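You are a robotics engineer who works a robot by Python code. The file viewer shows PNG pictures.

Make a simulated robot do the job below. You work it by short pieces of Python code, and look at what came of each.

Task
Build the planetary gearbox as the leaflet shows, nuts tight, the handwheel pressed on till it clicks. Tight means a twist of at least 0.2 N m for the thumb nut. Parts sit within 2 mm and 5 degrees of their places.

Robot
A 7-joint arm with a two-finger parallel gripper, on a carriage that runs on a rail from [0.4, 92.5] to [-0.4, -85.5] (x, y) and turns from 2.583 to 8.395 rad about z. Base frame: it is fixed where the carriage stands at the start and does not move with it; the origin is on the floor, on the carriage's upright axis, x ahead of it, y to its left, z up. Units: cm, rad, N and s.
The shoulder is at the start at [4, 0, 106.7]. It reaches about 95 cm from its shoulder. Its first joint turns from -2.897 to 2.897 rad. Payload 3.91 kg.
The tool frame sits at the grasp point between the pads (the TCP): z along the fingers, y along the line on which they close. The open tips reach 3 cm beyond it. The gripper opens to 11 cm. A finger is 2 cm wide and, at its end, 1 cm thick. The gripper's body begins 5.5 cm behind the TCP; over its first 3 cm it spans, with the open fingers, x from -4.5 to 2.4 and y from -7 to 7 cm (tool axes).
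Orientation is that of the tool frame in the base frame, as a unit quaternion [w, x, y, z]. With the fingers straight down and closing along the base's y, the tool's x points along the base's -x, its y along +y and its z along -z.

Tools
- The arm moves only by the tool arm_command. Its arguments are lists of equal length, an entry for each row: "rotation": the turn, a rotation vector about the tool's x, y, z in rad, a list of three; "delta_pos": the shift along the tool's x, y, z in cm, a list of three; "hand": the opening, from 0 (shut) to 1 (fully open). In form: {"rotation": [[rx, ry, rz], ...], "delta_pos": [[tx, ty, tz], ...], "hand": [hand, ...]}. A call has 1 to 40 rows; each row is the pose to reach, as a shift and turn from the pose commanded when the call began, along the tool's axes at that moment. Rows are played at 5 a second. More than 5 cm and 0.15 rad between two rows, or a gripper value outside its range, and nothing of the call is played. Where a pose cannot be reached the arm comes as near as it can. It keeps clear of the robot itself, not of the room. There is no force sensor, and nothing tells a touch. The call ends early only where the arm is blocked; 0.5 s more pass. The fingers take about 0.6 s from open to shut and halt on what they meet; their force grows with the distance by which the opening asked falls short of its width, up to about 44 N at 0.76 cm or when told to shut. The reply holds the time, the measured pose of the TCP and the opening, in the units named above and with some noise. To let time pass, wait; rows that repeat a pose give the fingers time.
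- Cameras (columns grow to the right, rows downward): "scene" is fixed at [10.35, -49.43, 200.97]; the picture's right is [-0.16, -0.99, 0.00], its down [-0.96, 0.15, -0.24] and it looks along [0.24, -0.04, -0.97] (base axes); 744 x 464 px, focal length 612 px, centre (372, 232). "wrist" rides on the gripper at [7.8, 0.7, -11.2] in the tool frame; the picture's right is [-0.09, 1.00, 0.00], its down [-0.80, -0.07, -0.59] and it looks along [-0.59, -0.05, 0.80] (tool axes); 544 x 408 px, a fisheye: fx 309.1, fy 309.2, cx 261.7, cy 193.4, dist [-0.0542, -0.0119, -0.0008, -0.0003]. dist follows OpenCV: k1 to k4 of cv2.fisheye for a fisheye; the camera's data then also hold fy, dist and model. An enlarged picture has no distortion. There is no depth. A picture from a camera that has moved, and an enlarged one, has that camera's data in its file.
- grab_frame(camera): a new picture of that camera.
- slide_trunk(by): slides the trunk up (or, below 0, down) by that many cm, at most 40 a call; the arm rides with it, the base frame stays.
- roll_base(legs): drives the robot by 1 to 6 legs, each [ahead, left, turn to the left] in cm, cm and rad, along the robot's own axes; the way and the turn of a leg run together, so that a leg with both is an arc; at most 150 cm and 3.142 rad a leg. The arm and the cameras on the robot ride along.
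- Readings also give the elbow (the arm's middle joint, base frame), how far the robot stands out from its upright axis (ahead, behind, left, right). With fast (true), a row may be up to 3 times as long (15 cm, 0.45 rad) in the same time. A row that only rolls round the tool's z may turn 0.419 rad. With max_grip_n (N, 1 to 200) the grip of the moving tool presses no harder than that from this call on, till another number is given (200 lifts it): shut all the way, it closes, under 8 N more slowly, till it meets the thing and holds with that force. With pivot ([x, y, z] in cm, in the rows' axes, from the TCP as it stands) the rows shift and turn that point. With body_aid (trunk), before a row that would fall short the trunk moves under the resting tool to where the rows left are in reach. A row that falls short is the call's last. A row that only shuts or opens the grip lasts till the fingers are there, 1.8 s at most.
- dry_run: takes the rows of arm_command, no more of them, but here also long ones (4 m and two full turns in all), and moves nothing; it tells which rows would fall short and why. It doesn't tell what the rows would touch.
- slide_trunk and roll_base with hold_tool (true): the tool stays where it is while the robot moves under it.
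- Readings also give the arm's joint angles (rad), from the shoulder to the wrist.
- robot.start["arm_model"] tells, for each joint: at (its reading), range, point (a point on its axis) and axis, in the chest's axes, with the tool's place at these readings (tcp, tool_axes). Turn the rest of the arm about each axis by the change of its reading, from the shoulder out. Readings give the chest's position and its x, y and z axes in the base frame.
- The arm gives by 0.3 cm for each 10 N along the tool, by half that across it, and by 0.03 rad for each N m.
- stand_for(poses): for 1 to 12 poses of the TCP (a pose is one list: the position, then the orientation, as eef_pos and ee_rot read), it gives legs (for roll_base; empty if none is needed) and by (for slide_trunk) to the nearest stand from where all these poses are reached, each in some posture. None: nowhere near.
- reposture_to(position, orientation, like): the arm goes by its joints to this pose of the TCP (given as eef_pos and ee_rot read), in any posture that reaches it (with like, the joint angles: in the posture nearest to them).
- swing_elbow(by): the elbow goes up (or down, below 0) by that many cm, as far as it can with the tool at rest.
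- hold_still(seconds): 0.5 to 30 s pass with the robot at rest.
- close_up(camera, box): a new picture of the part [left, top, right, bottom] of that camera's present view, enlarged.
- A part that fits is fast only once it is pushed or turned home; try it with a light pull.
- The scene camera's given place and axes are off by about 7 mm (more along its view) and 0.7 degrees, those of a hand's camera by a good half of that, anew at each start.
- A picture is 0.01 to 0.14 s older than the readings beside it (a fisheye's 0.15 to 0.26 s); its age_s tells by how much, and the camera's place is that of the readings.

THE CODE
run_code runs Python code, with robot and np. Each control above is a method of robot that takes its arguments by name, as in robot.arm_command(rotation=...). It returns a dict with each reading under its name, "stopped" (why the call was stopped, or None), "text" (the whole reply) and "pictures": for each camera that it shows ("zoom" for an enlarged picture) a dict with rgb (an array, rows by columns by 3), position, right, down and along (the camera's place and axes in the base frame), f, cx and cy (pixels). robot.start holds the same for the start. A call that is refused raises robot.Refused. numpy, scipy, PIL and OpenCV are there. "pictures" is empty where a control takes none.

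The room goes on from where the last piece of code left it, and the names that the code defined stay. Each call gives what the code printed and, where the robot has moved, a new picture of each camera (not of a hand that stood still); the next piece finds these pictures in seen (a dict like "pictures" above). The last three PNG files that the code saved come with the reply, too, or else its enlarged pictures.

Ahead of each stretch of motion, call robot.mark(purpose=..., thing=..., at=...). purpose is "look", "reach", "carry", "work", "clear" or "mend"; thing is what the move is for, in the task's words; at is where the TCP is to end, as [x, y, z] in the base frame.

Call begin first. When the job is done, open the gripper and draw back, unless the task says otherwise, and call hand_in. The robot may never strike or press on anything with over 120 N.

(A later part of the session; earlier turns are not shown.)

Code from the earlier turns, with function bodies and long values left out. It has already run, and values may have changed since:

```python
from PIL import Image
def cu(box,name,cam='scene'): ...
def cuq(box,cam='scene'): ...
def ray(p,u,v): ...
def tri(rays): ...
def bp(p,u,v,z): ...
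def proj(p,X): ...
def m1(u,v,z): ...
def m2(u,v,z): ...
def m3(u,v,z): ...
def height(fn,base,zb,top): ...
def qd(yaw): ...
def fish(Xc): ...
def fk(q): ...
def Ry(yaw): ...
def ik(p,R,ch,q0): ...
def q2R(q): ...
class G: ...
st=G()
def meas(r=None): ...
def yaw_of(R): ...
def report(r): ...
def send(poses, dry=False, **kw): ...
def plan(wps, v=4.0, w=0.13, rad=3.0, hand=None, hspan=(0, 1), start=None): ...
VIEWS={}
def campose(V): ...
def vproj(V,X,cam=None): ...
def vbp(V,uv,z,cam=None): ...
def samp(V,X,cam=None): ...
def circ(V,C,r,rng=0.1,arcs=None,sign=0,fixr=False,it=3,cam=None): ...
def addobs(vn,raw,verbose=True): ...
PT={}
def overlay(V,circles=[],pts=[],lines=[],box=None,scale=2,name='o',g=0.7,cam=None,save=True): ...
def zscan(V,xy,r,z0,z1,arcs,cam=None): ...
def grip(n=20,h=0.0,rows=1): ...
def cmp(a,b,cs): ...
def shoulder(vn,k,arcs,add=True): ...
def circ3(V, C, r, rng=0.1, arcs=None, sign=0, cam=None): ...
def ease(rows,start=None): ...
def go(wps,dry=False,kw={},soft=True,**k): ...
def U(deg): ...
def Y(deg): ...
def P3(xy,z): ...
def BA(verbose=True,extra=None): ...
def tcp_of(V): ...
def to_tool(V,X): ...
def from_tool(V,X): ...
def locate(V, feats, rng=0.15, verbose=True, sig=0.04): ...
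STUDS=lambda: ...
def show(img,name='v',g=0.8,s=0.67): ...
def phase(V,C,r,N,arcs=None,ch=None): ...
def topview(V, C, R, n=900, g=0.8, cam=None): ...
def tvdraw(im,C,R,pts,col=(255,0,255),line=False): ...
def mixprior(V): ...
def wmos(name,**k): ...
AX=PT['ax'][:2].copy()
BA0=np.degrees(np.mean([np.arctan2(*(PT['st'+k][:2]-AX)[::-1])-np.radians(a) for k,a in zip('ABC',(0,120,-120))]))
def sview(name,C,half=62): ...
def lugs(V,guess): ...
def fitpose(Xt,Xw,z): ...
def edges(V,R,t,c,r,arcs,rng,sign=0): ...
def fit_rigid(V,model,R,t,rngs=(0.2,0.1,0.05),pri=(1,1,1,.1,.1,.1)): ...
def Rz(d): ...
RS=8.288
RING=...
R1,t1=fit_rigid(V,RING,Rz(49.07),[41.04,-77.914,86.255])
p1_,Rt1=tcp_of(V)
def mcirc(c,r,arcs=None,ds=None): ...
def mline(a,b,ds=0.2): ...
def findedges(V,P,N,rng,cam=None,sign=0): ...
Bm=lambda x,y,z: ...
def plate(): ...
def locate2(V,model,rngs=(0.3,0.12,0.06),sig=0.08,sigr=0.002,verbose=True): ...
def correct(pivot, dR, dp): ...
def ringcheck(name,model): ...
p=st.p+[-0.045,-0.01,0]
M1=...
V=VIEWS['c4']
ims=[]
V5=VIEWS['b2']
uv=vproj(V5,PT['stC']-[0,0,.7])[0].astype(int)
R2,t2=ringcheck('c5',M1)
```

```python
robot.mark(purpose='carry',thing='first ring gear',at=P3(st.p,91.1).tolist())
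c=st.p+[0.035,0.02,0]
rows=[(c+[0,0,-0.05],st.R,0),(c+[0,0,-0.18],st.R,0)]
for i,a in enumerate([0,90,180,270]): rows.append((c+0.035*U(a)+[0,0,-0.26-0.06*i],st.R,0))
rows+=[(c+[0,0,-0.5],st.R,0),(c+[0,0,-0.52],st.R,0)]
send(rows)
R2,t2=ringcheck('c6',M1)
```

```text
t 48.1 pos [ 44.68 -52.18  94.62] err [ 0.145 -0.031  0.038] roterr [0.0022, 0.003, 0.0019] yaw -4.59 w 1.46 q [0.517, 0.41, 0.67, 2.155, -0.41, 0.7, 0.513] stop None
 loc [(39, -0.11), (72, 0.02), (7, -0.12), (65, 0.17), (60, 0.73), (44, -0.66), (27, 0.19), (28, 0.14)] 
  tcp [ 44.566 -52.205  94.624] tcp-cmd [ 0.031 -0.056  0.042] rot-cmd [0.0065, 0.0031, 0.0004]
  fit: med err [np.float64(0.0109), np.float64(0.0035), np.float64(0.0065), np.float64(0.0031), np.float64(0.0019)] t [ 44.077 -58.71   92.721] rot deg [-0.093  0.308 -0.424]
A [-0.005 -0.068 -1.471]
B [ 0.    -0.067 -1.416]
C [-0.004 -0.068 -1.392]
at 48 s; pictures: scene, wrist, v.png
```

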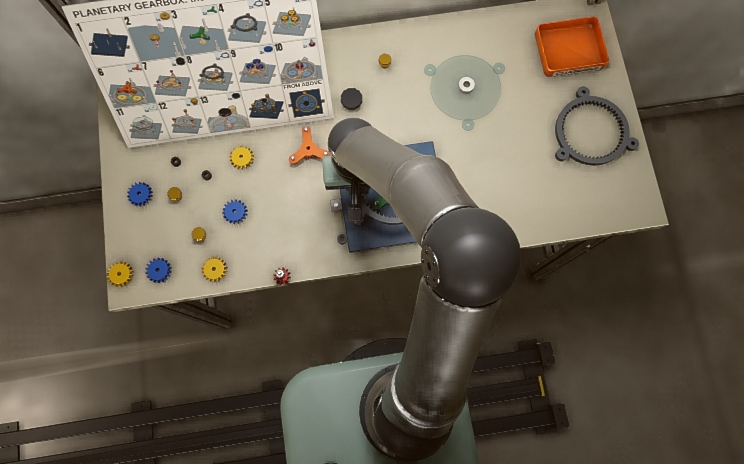

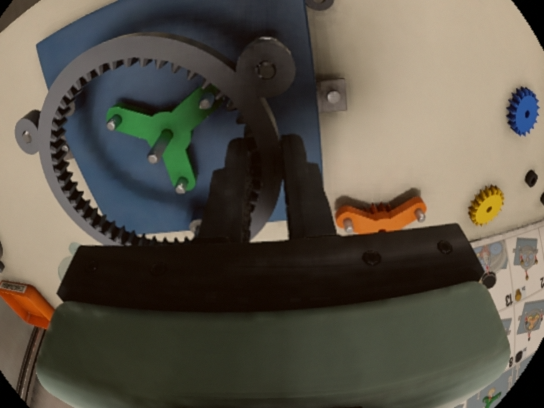

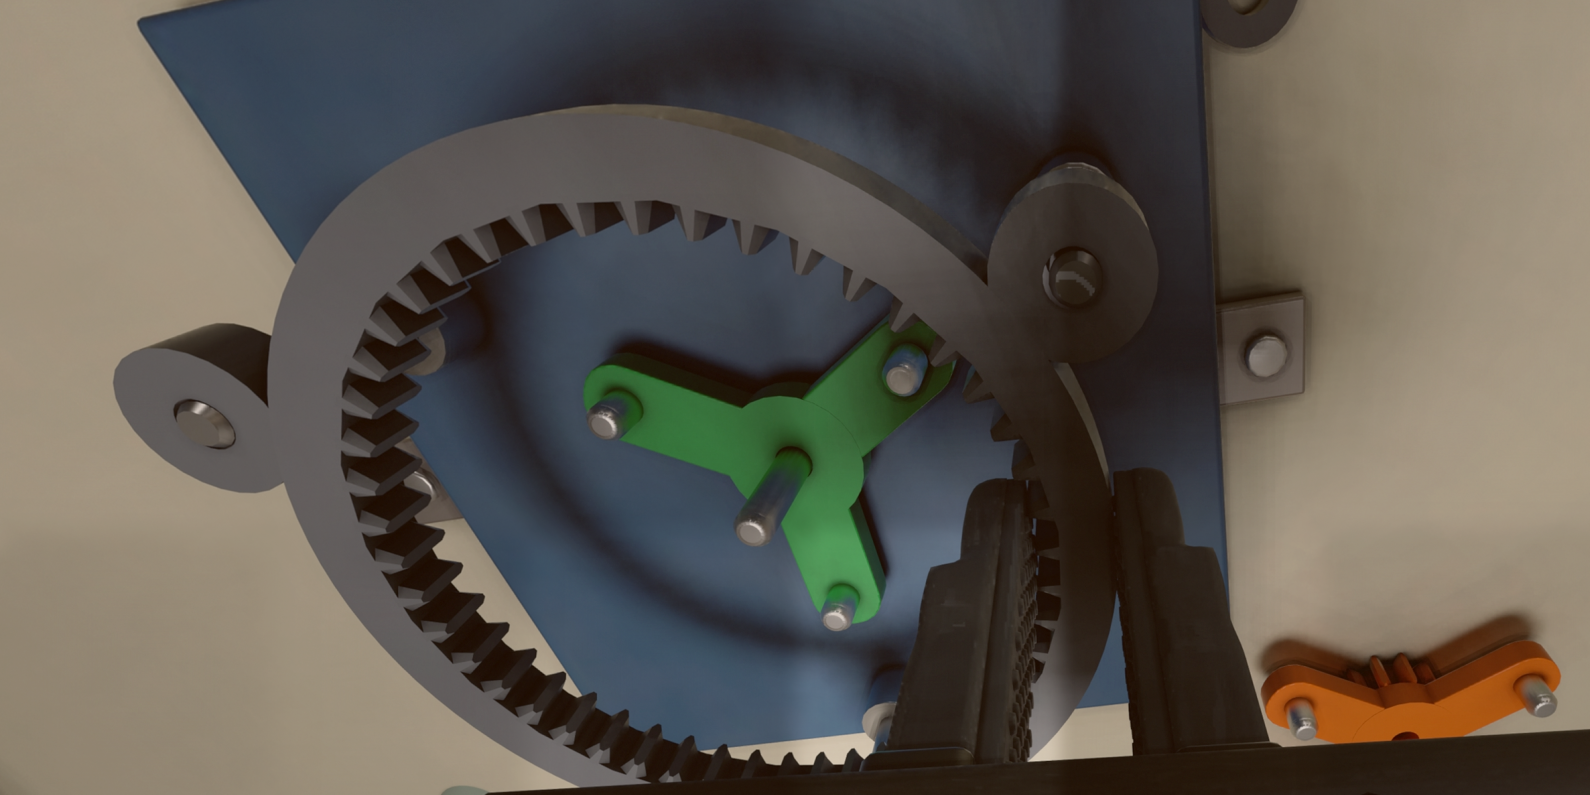

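```python
p=st.p+[0,0.025,0]
go([(p+[0,0,-0.3],st.R),(p+[0,0,-3.58],st.R)],v=0.6,rad=0.1)
RING_all=RING; RING=[RING_all[1],RING_all[3],RING_all[4]]
R2,t2=ringcheck('c7',plate()+[mcirc(PT['ax'],.26),mcirc(P3(AX,87.85),1.595,[(35,85),(155,205),(275,325)]),mcirc(PT['stB'],.3)])
RING=RING_all
```

```text
t 50.0 pos [ 44.51 -52.07  91.25] err [-0.025  0.054  0.248] roterr [0.0021, -0.001, -0.0001] yaw -4.70 w 1.46 q [0.452, 0.478, 0.602, 2.173, -0.485, 0.621, 0.583] stop None
 loc [(0, None), (67, -0.02), (0, None), (31, -0.15), (60, 0.06), (44, 0.12), (56, 0.33)] 
  tcp [ 44.561 -52.088  91.095] tcp-cmd [0.026 0.036 0.093] rot-cmd [0.0035, 0.0017, 0.0005]
  fit: med err [np.float64(0.0034), np.float64(0.0018), np.float64(0.0016)] t [ 44.076 -58.597  89.213] rot deg [-0.249  0.108 -0.42 ]
A [-0.002  0.042 -4.95 ]
B [ 0.002  0.041 -4.958]
C [-0.001  0.041 -4.895]
at 50 s; pictures: scene, wrist, v.png
```

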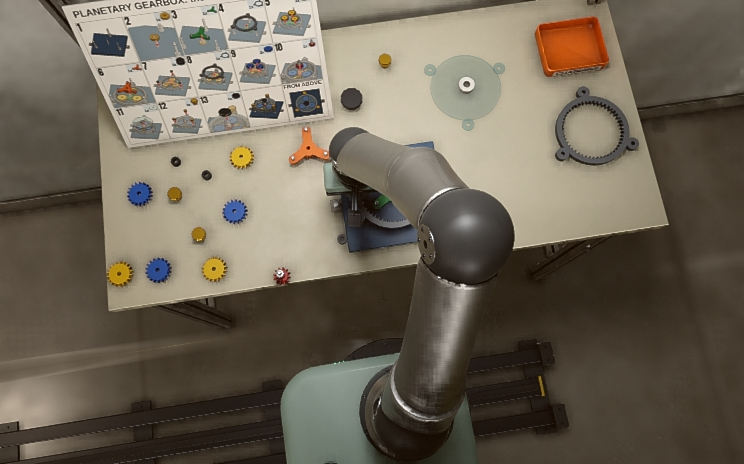

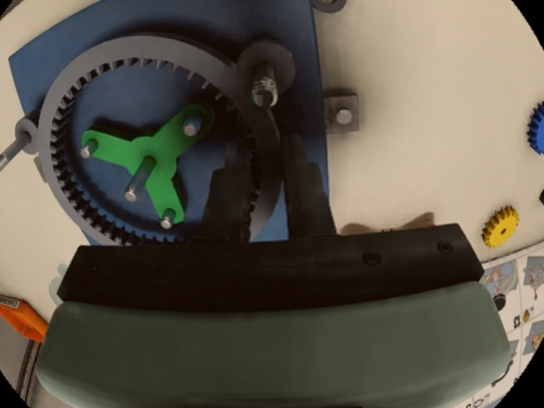

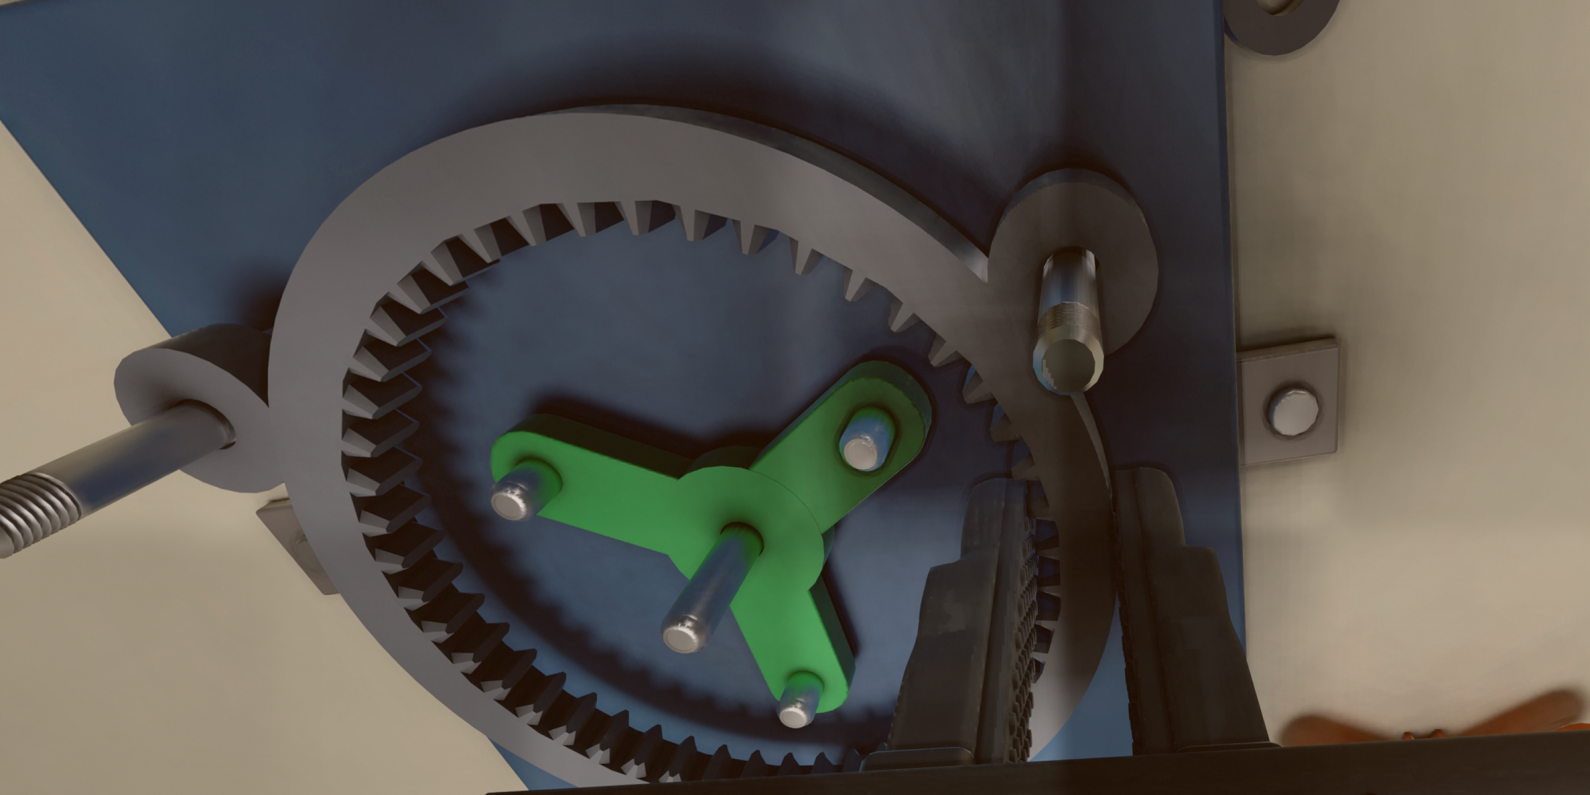

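```python
ZT=85.04
def gphase(V,C,zmid,N=18,r=(2.2,2.3,2.4),col='y',arcs=None):
    th=np.radians(np.arange(0,360,0.25)) if arcs is None else np.radians(np.concatenate([np.arange(a,b,0.25) for a,b in arcs]))
    rr=np.array(r); X=np.stack([C[0]+np.outer(np.cos(th),rr),C[1]+np.outer(np.sin(th),rr),np.full((len(th),len(rr)),zmid)],-1)
    I=samp(V,X)+4; s=I.sum(2)
    m={'y':(I[...,0]-I[...,2])/s-0.3,'b':(I[...,2]-I[...,0])/s-0.08,'r':(I[...,0]-I[...,1])/s-0.25}[col]
    m=np.tanh(m/0.05).mean(1); z=((m-m.mean())*np.exp(1j*N*th)).mean()
    return np.degrees(np.angle(z))/N,abs(z)
GP={}; ims=[]
for k in ['y1','y2','y3','b1','b2','b3']:
    ph,a=gphase(VIEWS['S0'],PT[k],85.55,col=k[0]); GP[k]=ph; print(k,PT[k],ph,a)
    c=P3(PT[k],85.85); im=topview(VIEWS['S0'],c,3,330); tvdraw(im,c,3,np.array([c+2.45*U(ph+20*i) for i in range(18)])); ims.append(im)
Image.fromarray(np.hstack(ims)).save('g.png')
print(gphase(VIEWS['a2'],PT['b1'],85.55,col='b',r=(2.4,2.45)),gphase(VIEWS['a1'],PT['y1'],85.55,col='y',r=(2.4,2.45)))
V=VIEWS['c7']
def pins(V,z,guess):
    out=[]
    for a in (0,120,240):
        C,r,e,_=circ(V,P3(AX,z)+3.75*U(guess+a),.25,0.07); out.append(C); print('  pin',a,C,'r %.3f e %.4f'%(r,e),'ang %.2f'%np.degrees(np.arctan2(*(C[:2]-AX)[::-1])),'rad %.3f'%np.linalg.norm(C[:2]-AX))
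    return out
gp=pins(V,88.85,-0.5)
```

```text
y1 [ 56.951 -30.326  86.087] -5.660861702254529 0.41323775865948537
y2 [ 35.154 -22.6    86.087] -7.997466757525241 0.4512646139208394
y3 [37.124 -4.714 86.087] -5.160733807517162 0.2637563719397526
b1 [ 45.931 -27.749  86.087] 8.397113516618862 0.5274646557318967
b2 [ 36.698 -11.984  86.087] -5.543605917385815 0.5346933730373613
b3 [52.56  -9.587 86.087] -6.27895210803814 0.4440267325594511
(np.float64(9.257362764868327), np.float64(0.11344295669266226)) (np.float64(7.028266688855544), np.float64(0.03959882169496143))
  pin 0 [ 47.916 -58.739  88.85 ] r 0.292 e 0.0068 ang -1.46 rad 3.842
  pin 120 [ 42.285 -55.426  88.85 ] r 0.285 e 0.0023 ang 119.11 rad 3.680
  pin 240 [ 42.22  -61.939  88.85 ] r 0.270 e 0.0097 ang -119.36 rad 3.784
at 50 s; pictures: g.png
```

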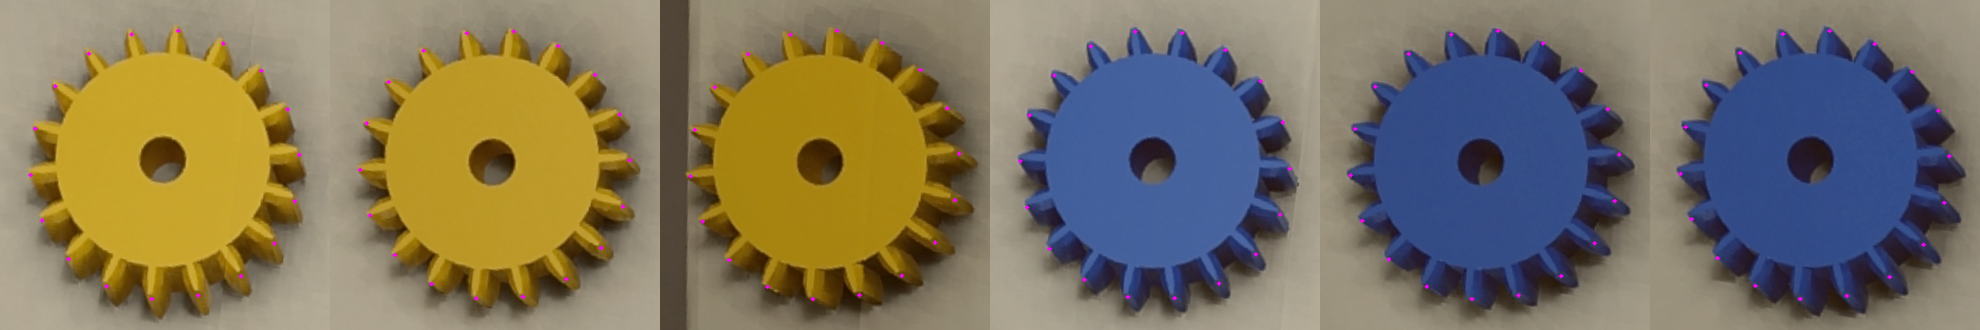

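```python
robot.mark(purpose='clear',thing='first ring gear',at=P3(st.p,97).tolist())
send([(st.p.copy(),st.R.copy(),2.4/11)])
def near(a,target,step): return a+step*np.round((target-a)/step)
def reach_planet(k,yaw_t,off,name,thing,zs=97.5):
    yw=near(GP[k],yaw_t,20); tg=P3(PT[k]-off*U(yw),90.0)
    robot.mark(purpose='reach',thing=thing,at=P3(tg,88.2).tolist())
    go([(P3(st.p,zs),st.R),(P3(tg,zs-1.5),Y(yw)),(tg,Y(yw))],rad=2.5,hand=6.2/11,hspan=(0.25,0.7))
    V=wmos(name); return V,yw
V,yw=reach_planet('y1',0,0.4,'d0','yellow planet gear')
show(V['rgb'])
C=circ(V,PT['y1'],.42,0.2); C=circ(V,C[0],.42,0.06); print(C[:3],circ(V,C[0],1.94,0.08)[:3],to_tool(V,C[0]))
S=sview('S2',P3(AX,88),half=70); Image.fromarray(S['rgb']).save('s.png')
```

```text
t 50.6 pos [ 44.5  -51.99  90.99] err [-0.035  0.134 -0.012] roterr [0.0022, 0.001, -0.0001] yaw -4.70 w 2.31 q [0.45, 0.483, 0.599, 2.173, -0.49, 0.616, 0.586] stop None
t 53.5 pos [ 56.64 -30.25  90.01] err [0.087 0.037 0.01 ] roterr [-0.002, 0.0001, 0.0008] yaw -5.62 w 6.15 q [-0.038, 0.845, 0.592, 1.548, -0.552, 0.923, 0.913] stop None
(array([ 56.955, -30.22 ,  86.087]), np.float64(0.41215341754080154), np.float64(0.004582151829646525)) (array([ 56.972, -30.222,  86.087]), np.float64(1.966145158009924), np.float64(0.005415531364770132)) [-0.352  0.087  3.918]
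at 53 s; pictures: scene, wrist, v.png, s.png
```

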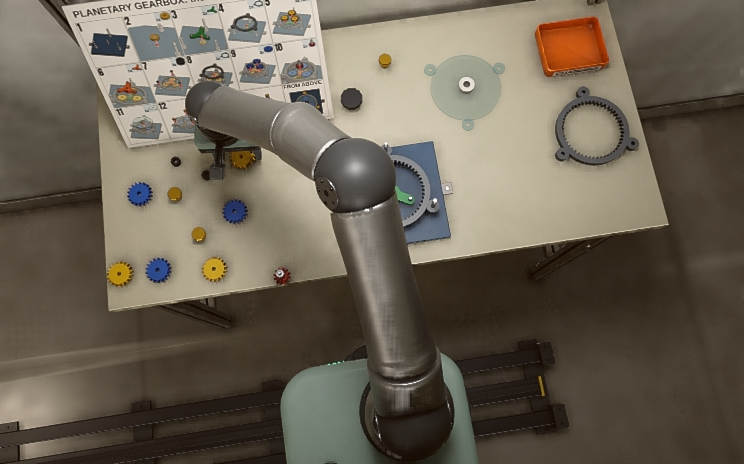

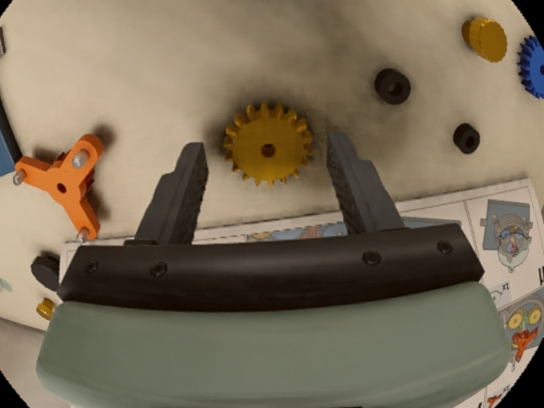

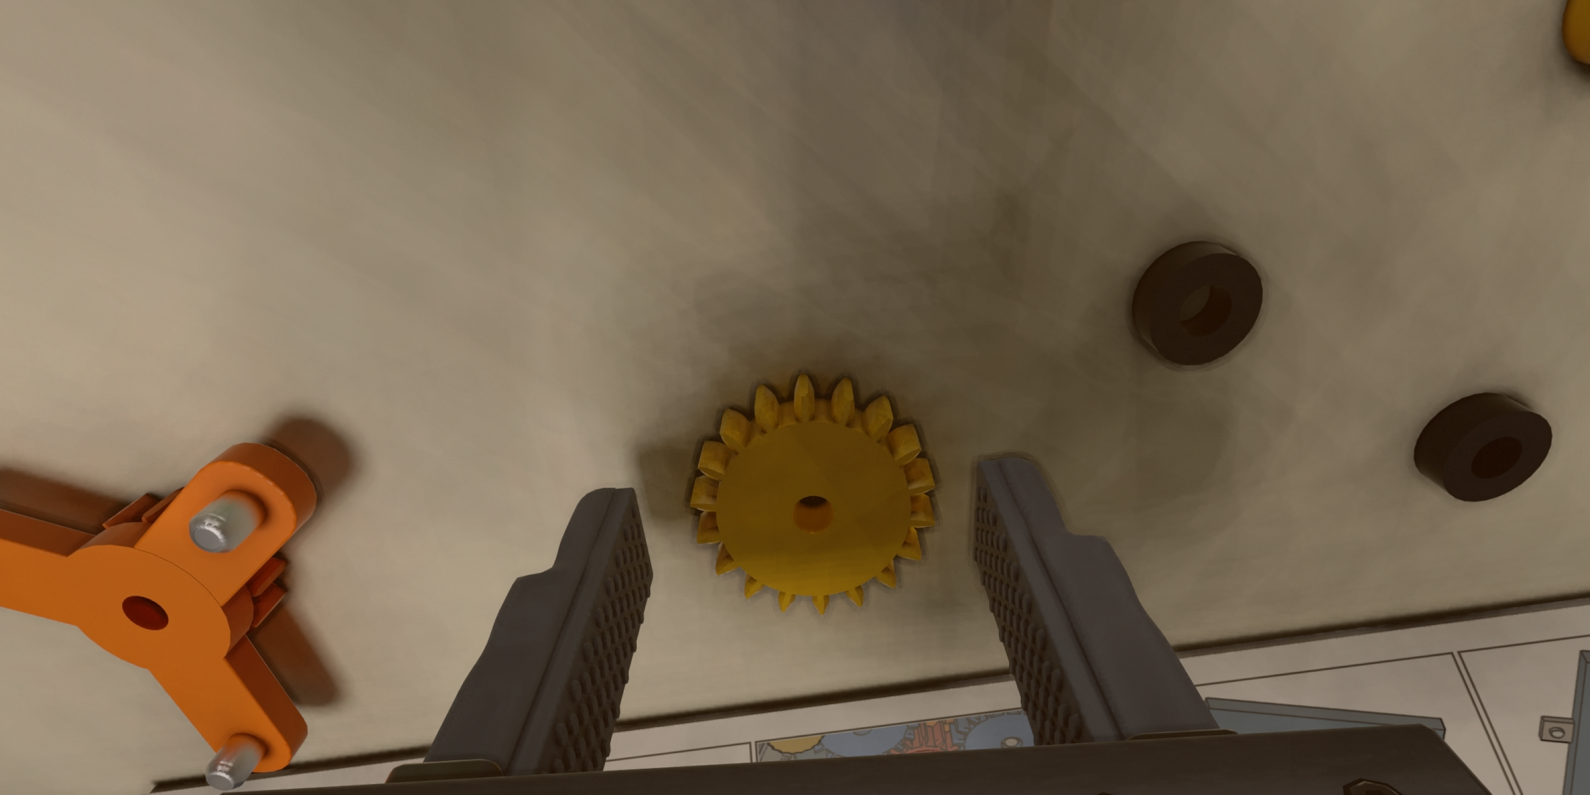

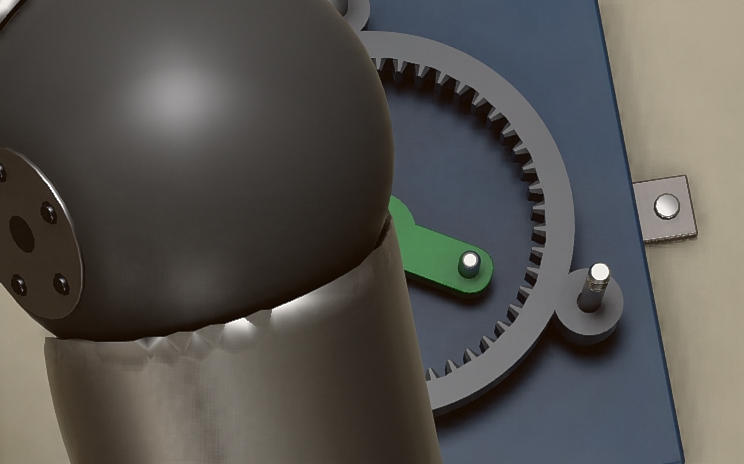

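```python
def gear_in_view(V,C,col,rng=0.2):
    C=np.array(C,float); C2,r,e,_=circ(V,C,.42,rng); C2,r,e,_=circ(V,C2,.42,0.06)
    yw=np.degrees(yaw_of(tcp_of(V)[1]))
    ph,a=gphase(V,C2,C[2]-0.5,col=col,r=(2.3,2.4),arcs=[(yw+140,yw+220)])
    ph2,a2=gphase(V,C2,C[2]-0.15,col=col,r=(2.15,2.25),arcs=[(yw-40,yw+40)])
    print('  gear',C2,'r %.3f e %.4f'%(r,e),'tool',to_tool(V,C2),'phase-yaw near %.2f (%.2f) far %.2f (%.2f)'%((ph-yw+10)%20-10,a,(ph2-yw+10)%20-10,a2))
    return C2,ph,ph2
C,_,_=gear_in_view(V,PT['y1'],'y')
def take(V,C,off,z=88.2,n=15):
    p,R=tcp_of(V); d=P3(C-off*U(np.degrees(yaw_of(R))),0)-P3(p,0)
    go([(P3(st.p+d,z),st.R)],v=1.2); grip(n)
take(V,C,0.4)
V=wmos('d1'); C,_,_=gear_in_view(V,C,'y'); gh=to_tool(V,C); show(V['rgb'][400:,800:1600],s=1)
```

```text
gear [ 56.955 -30.22   86.087] r 0.412 e 0.0046 tool [-0.352  0.087  3.918] phase-yaw near -1.35 (0.00) far 0.16 (0.63)
t 54.5 pos [ 56.55 -30.2   88.18] err [ 0.036 -0.001 -0.02 ] roterr [-0.002, 0.0001, 0.0008] yaw -5.62 w 6.15 q [-0.051, 0.869, 0.572, 1.552, -0.564, 0.892, 0.922] stop None
t 56.1 pos [ 56.5  -30.24  88.06] err [-0.014 -0.041 -0.14 ] roterr [-0.002, 0.0001, 0.0008] yaw -5.62 w 4.77 q [-0.052, 0.871, 0.572, 1.55, -0.564, 0.892, 0.923] stop None
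  gear [ 56.898 -30.259  86.087] r 0.416 e 0.0061 tool [-0.393  0.001  2.043] phase-yaw near 0.02 (0.00) far 0.08 (0.63)
at 56 s; pictures: scene, wrist, v.png
```

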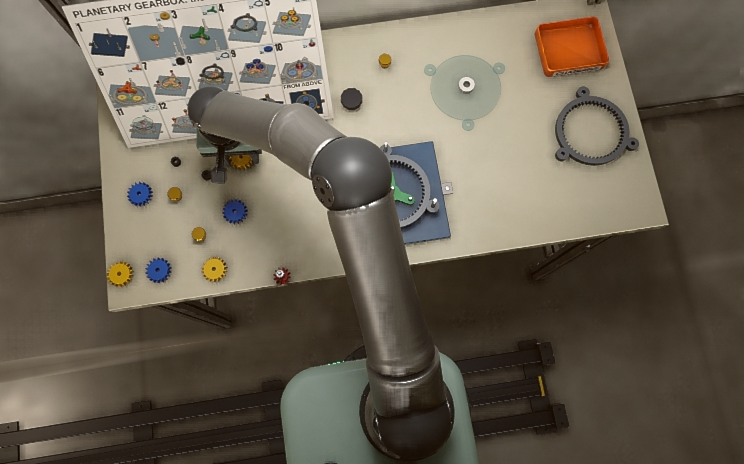

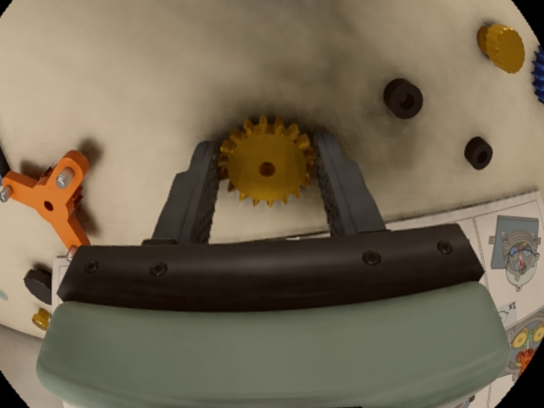

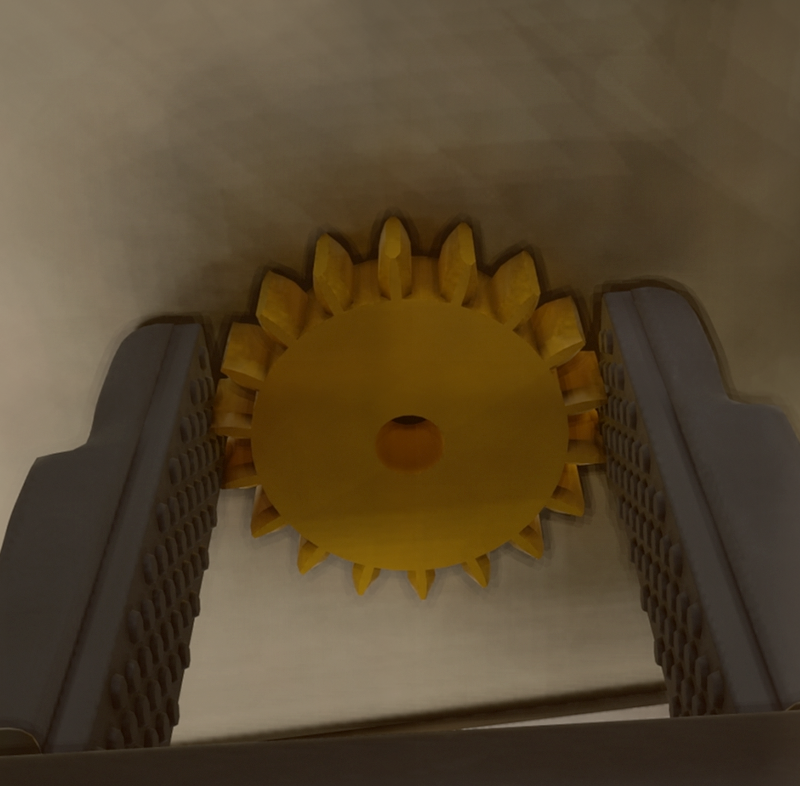

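```python
gh=np.array([-0.393,0,2.07]); GA=-0.5
def hover_planet(a,yw,gh,zg,thing,zs=97.3,ga=None):
    ga=GA if ga is None else ga
    pin=P3(AX,zg)+3.75*U(ga+a); R=Y(yw); tg=pin-R@gh
    robot.mark(purpose='carry',thing=thing,at=(tg-[0,0,1.6]).tolist())
    go([(P3(st.p,zs),st.R),(P3(tg,zs),R),(tg,R)],rad=1.8)
hover_planet(0,-0.5,gh,90.5,'yellow planet gear')
V=wmos('d2')
ZR1=89.21
def ringm(z,arcs=None): return mcirc(P3(AX,z),7.295,arcs or [(12,108),(132,228),(252,348)])
locate2(V,plate()+[mcirc(PT['ax'],.26),ringm(ZR1,[(70,108),(252,290)]),mcirc(P3(AX,87.85),1.595,[(155,205)])])
C,_,_=gear_in_view(V,from_tool(V,gh),'y',0.1); print('off',C-P3(AX,0)-3.75*U(GA))
overlay(V,[(PT['ax'],.26),(C,.42)]+[(P3(AX,88.85)+3.75*U(GA+a),.23) for a in (120,240)],pts=[P3(AX,ZR1)+6.05*U(BA0+3.75+7.5*i) for i in range(48)],box=[400,0,2000,1186],scale=1)
```

```text
t 59.2 pos [ 47.41 -58.72  92.65] err [-0.022 -0.05   0.08 ] roterr [-0.0, -0.002, -0.0013] yaw -0.57 w 4.76 q [0.632, 0.517, 0.642, 2.072, -0.478, 0.698, 0.335] stop None
 loc [(48, 0.2), (69, -0.37), (0, None), (69, -0.38), (58, 0.59), (122, 0.4), (18, 1.75)] 
  tcp [ 47.329 -58.752  92.628] tcp-cmd [-0.103 -0.082  0.058] rot-cmd [0.0058, -0.0019, 0.0]
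  gear [ 47.755 -58.739  90.558] r 0.426 e 0.0015 tool [-0.422  0.005  2.07 ] phase-yaw near -0.71 (0.30) far -0.03 (0.62)
off [-0.07  -0.065 90.558]
at 59 s; pictures: scene, wrist, o.png
```

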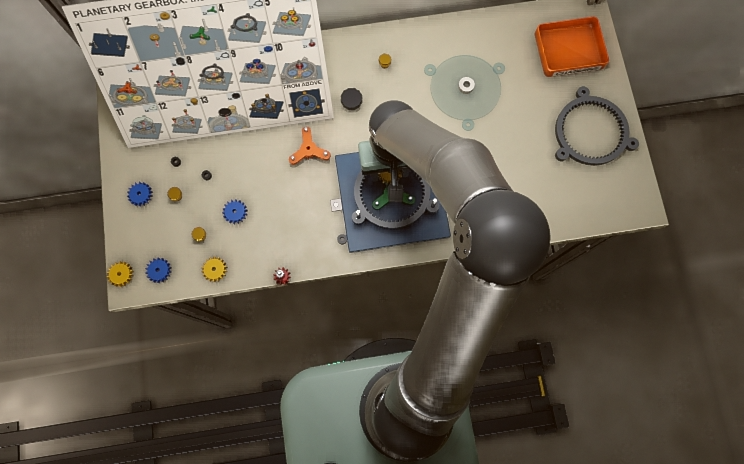

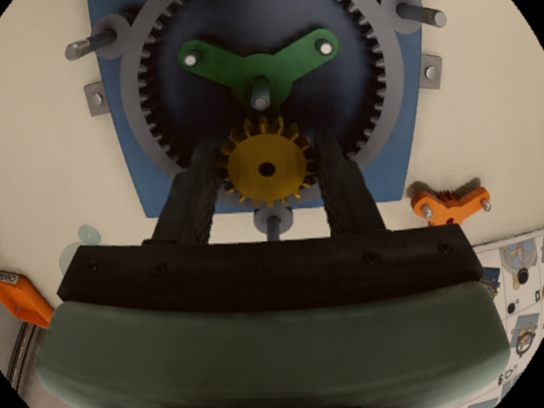

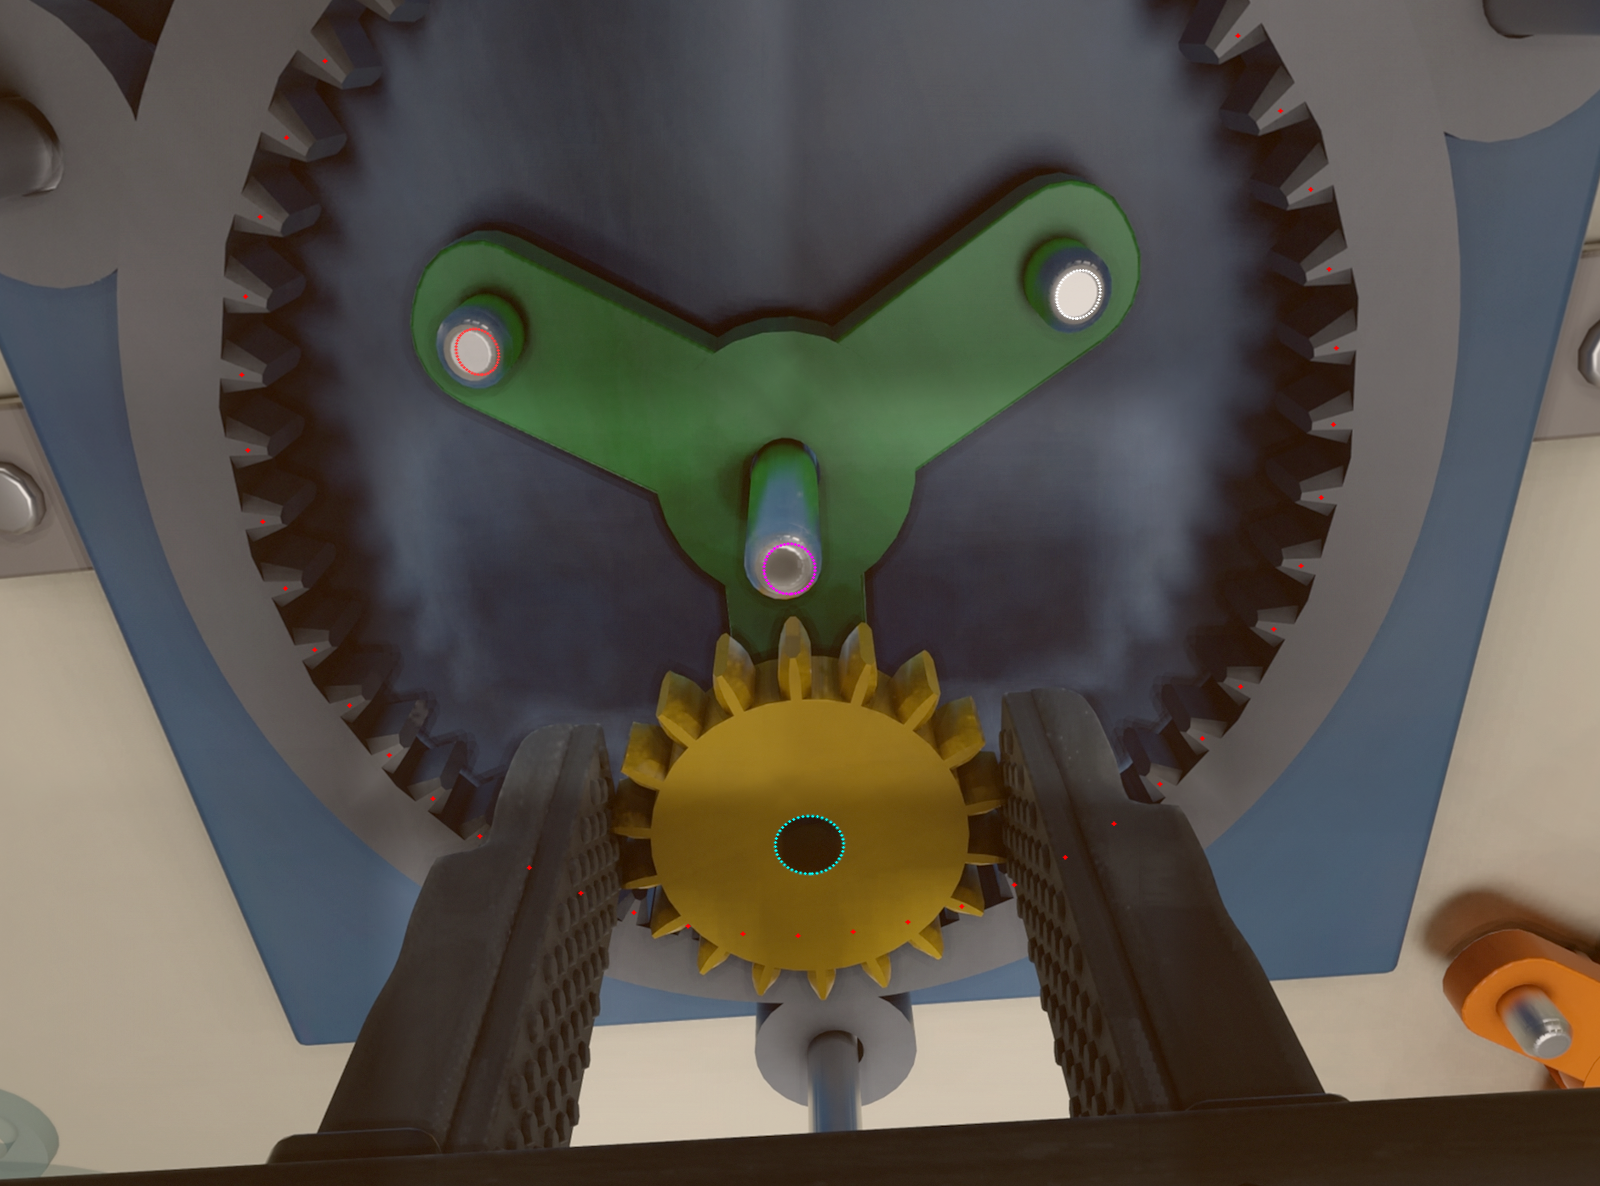

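```python
def basemodel(studs='BC',ax=True):
    return plate()+[mcirc(PT['st'+k],.3) for k in studs]+([mcirc(PT['ax'],.26)] if ax else [])
locate2(V,basemodel())
print('ring',circ(V,P3(AX,ZR1),7.295,0.12,arcs=[(55,108),(252,305)])[:3], 'hub',circ(V,P3(AX,87.85),1.595,0.08,arcs=[(35,85),(155,205),(275,325)])[:3],AX)
for a in (120,240):
    C,r,e,_=circ(V,P3(AX,88.85)+3.75*U(GA+a),.21,0.06); print(a,C-P3(AX,0)-3.75*U(GA+a),r,e)
C,_,_=gear_in_view(V,from_tool(V,gh),'y',0.1); off=C-P3(AX,0)-3.75*U(GA); print('off',off)
```

```text
loc [(49, -0.15), (67, -0.14), (0, None), (69, -0.18), (15, 0.35), (54, 1.26), (56, 2.21)] 
  tcp [ 47.307 -58.732  92.633] tcp-cmd [-0.125 -0.062  0.063] rot-cmd [0.0042, -0.0027, -0.0005]
ring (array([ 44.051, -58.634,  89.21 ]), np.float64(7.302620585516515), np.float64(0.0014540855550548072)) hub (array([ 44.045, -58.67 ,  87.85 ]), np.float64(1.6022429677386059), np.float64(0.0016953785350264372)) [ 44.076 -58.641]
120 [-0.021 -0.007 88.85 ] 0.22099058546402292 0.0017073153457318607
240 [-0.024 -0.056 88.85 ] 0.21855646230617606 0.0017429016184872016
  gear [ 47.735 -58.722  90.564] r 0.426 e 0.0015 tool [-0.422  0.005  2.07 ] phase-yaw near -0.67 (0.30) far -0.03 (0.62)
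off [-0.09  -0.049 90.564]
at 59 s; pictures: none, as the robot has not moved
```

```python
def lower(d,dz,v=0.4):
    p=st.p+P3(d,0)
    return go([(p+[0,0,-0.25],st.R),(p+[0,0,-dz],st.R)],v=v,rad=0.1)
lower([0.05,0.025],st.p[2]-90.9)
V=wmos('d3'); locate2(V,basemodel('C'))
C,_,_=gear_in_view(V,from_tool(V,gh),'y',0.1); off=C-P3(AX,0)-3.75*U(GA); print('off',off)
show(V['rgb'][300:,600:1800],s=1)
```

```text
t 60.7 pos [ 47.49 -58.65  91.05] err [ 0.008 -0.005  0.15 ] roterr [-0.002, -0.002, -0.0013] yaw -0.57 w 4.77 q [0.604, 0.546, 0.614, 2.073, -0.506, 0.67, 0.358] stop None
 loc [(48, -0.4), (65, 0.2), (0, None), (66, 0.28), (13, -1.51), (57, 0.67)] 
  tcp [ 47.38  -58.652  91.091] tcp-cmd [-0.102 -0.007  0.191] rot-cmd [0.0004, -0.0041, -0.0015]
  gear [ 47.818 -58.652  89.023] r 0.424 e 0.0015 tool [-0.429  0.004  2.07 ] phase-yaw near -1.31 (0.18) far -0.94 (0.36)
off [-0.007  0.021 89.023]
at 61 s; pictures: scene, wrist, v.png
```

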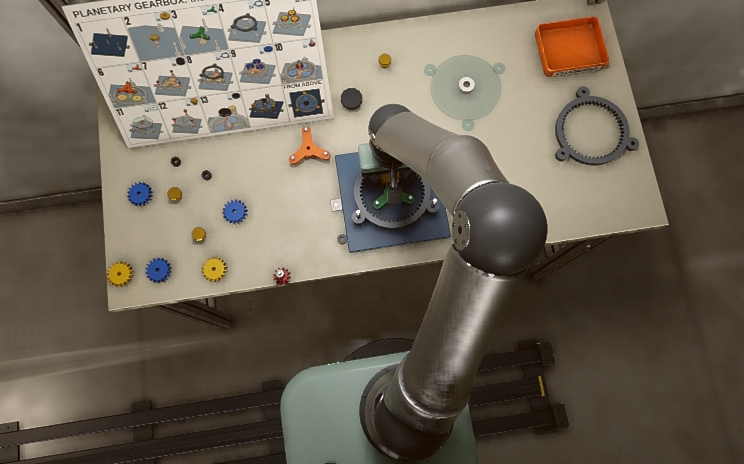

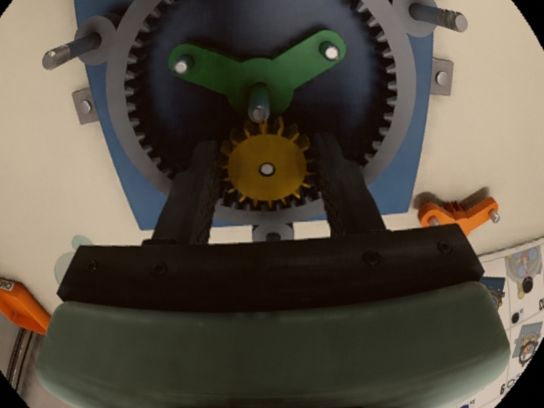

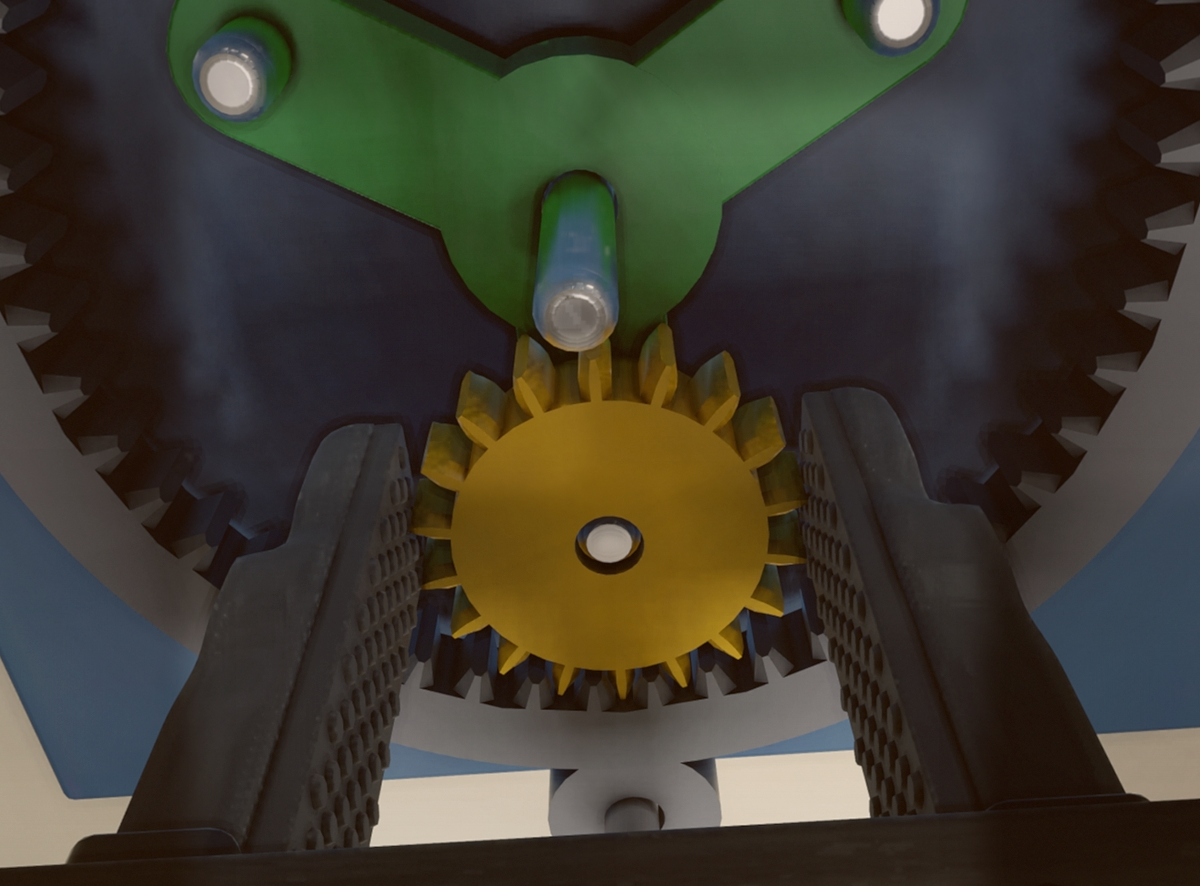

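```python
robot.mark(purpose='clear',thing='yellow planet gear',at=P3(st.p,97).tolist())
send([(st.p.copy(),st.R.copy(),5.25/11)])
V=wmos('d4'); locate2(V,basemodel('C'))
C,_,_=gear_in_view(V,from_tool(V,gh),'y',0.1); print(circ3(V,C,1.955,0.08))
V3=VIEWS['d3']; print(circ3(V3,from_tool(V3,gh),1.955,0.08))
show(np.hstack([V3['rgb'][600:1100,900:1500],V['rgb'][600:1100,900:1500]]),s=1.5)
```

```text
t 61.5 pos [ 47.48 -58.68  90.86] err [-0.002 -0.035 -0.04 ] roterr [-0.002, -0.002, -0.0013] yaw -0.57 w 5.26 q [0.602, 0.55, 0.611, 2.073, -0.51, 0.665, 0.361] stop None
 loc [(48, -0.48), (65, 0.22), (0, None), (67, 0.31), (0, None), (56, 0.19)] 
  tcp [ 47.408 -58.693  90.833] tcp-cmd [-0.074 -0.048 -0.067] rot-cmd [0.0003, -0.003, -0.0021]
  gear [ 47.994 -58.653  88.764] r 0.423 e 0.0043 tool [-0.579  0.047  2.071] phase-yaw near -0.66 (0.17) far -0.79 (0.24)
(array([ 48.023, -58.658,  88.702]), np.float64(0.016572533132145288))
(array([ 47.816, -58.652,  89.025]), np.float64(0.00224642204372848))
at 62 s; pictures: scene, wrist, v.png
```

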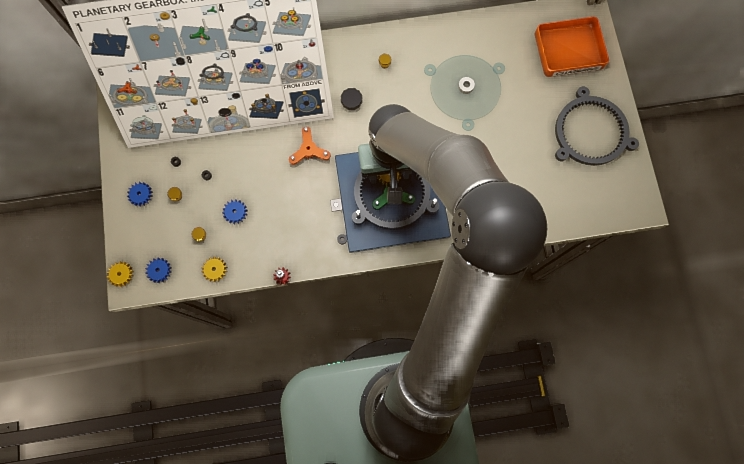

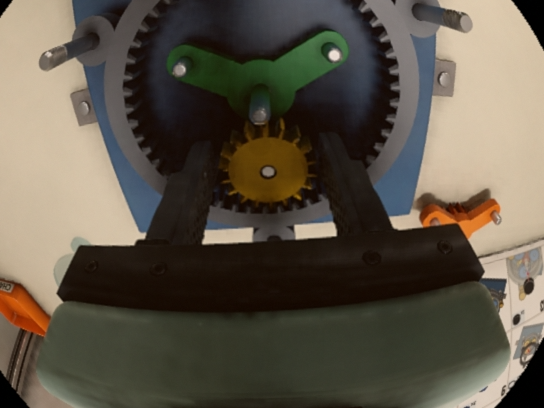

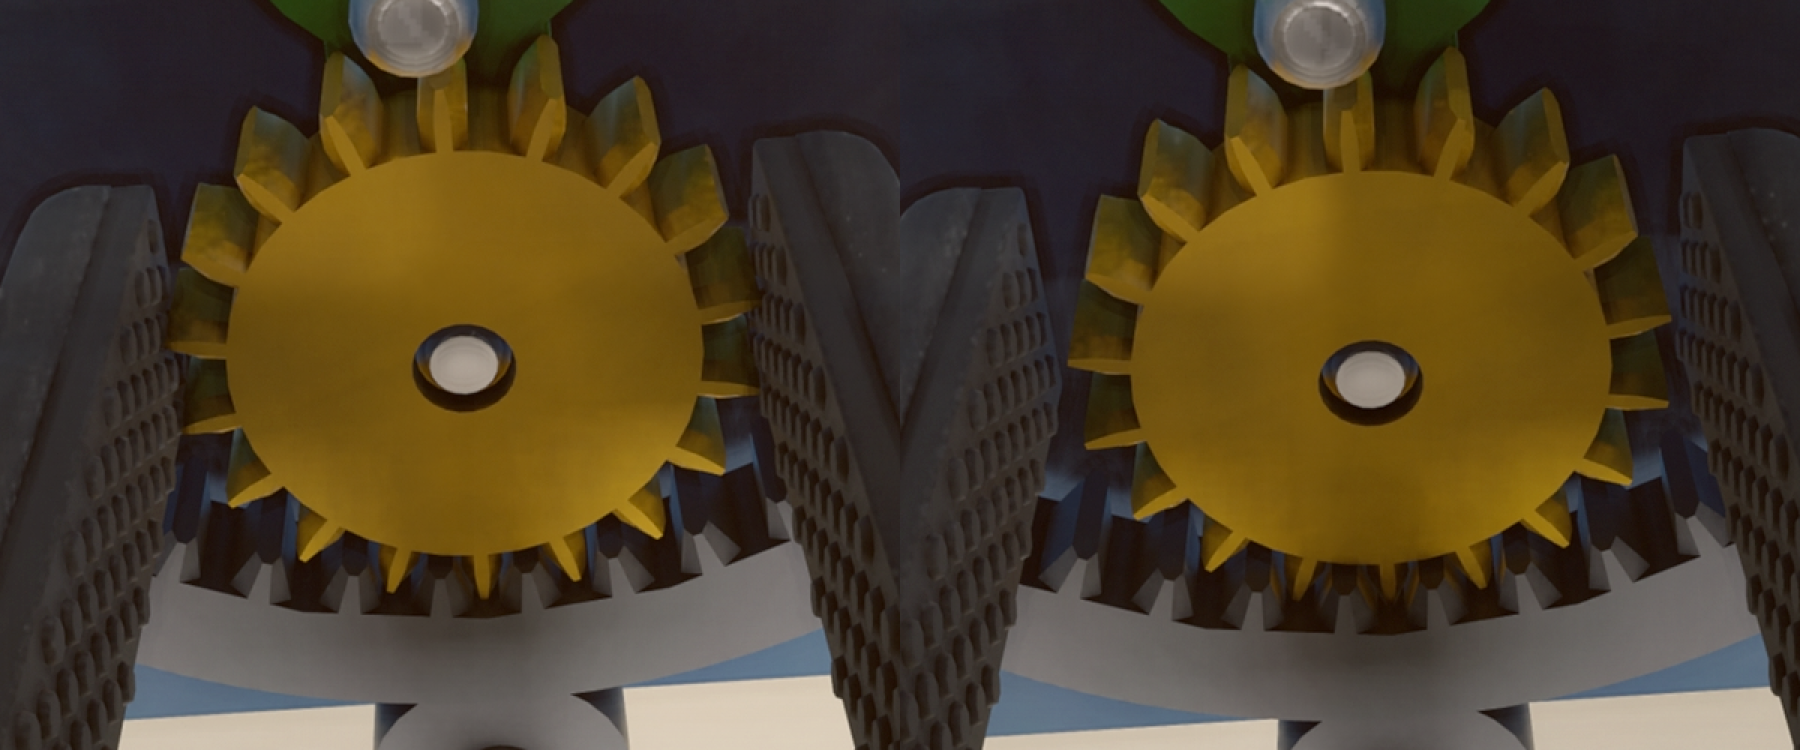

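```python
V,yw=reach_planet('y2',-30,-0.4,'e0','yellow planet gear')
C,_,_=gear_in_view(V,PT['y2'],'y'); show(V['rgb'])
S=sview('S3',P3(AX,88),half=70); Image.fromarray(S['rgb']).save('s.png')
```

```text
t 65.0 pos [ 35.54 -22.79  89.92] err [ 0.033 -0.003 -0.08 ] roterr [-0.0019, 0.0005, -0.0023] yaw -28.13 w 6.17 q [-0.3, 0.581, 0.59, 2.044, -0.517, 0.667, 1.721] stop None
  gear [ 34.976 -22.607  86.087] r 0.422 e 0.0016 tool [ 0.57  -0.094  3.873] phase-yaw near -1.06 (0.00) far 0.51 (0.61)
at 65 s; pictures: scene, wrist, v.png, s.png
```

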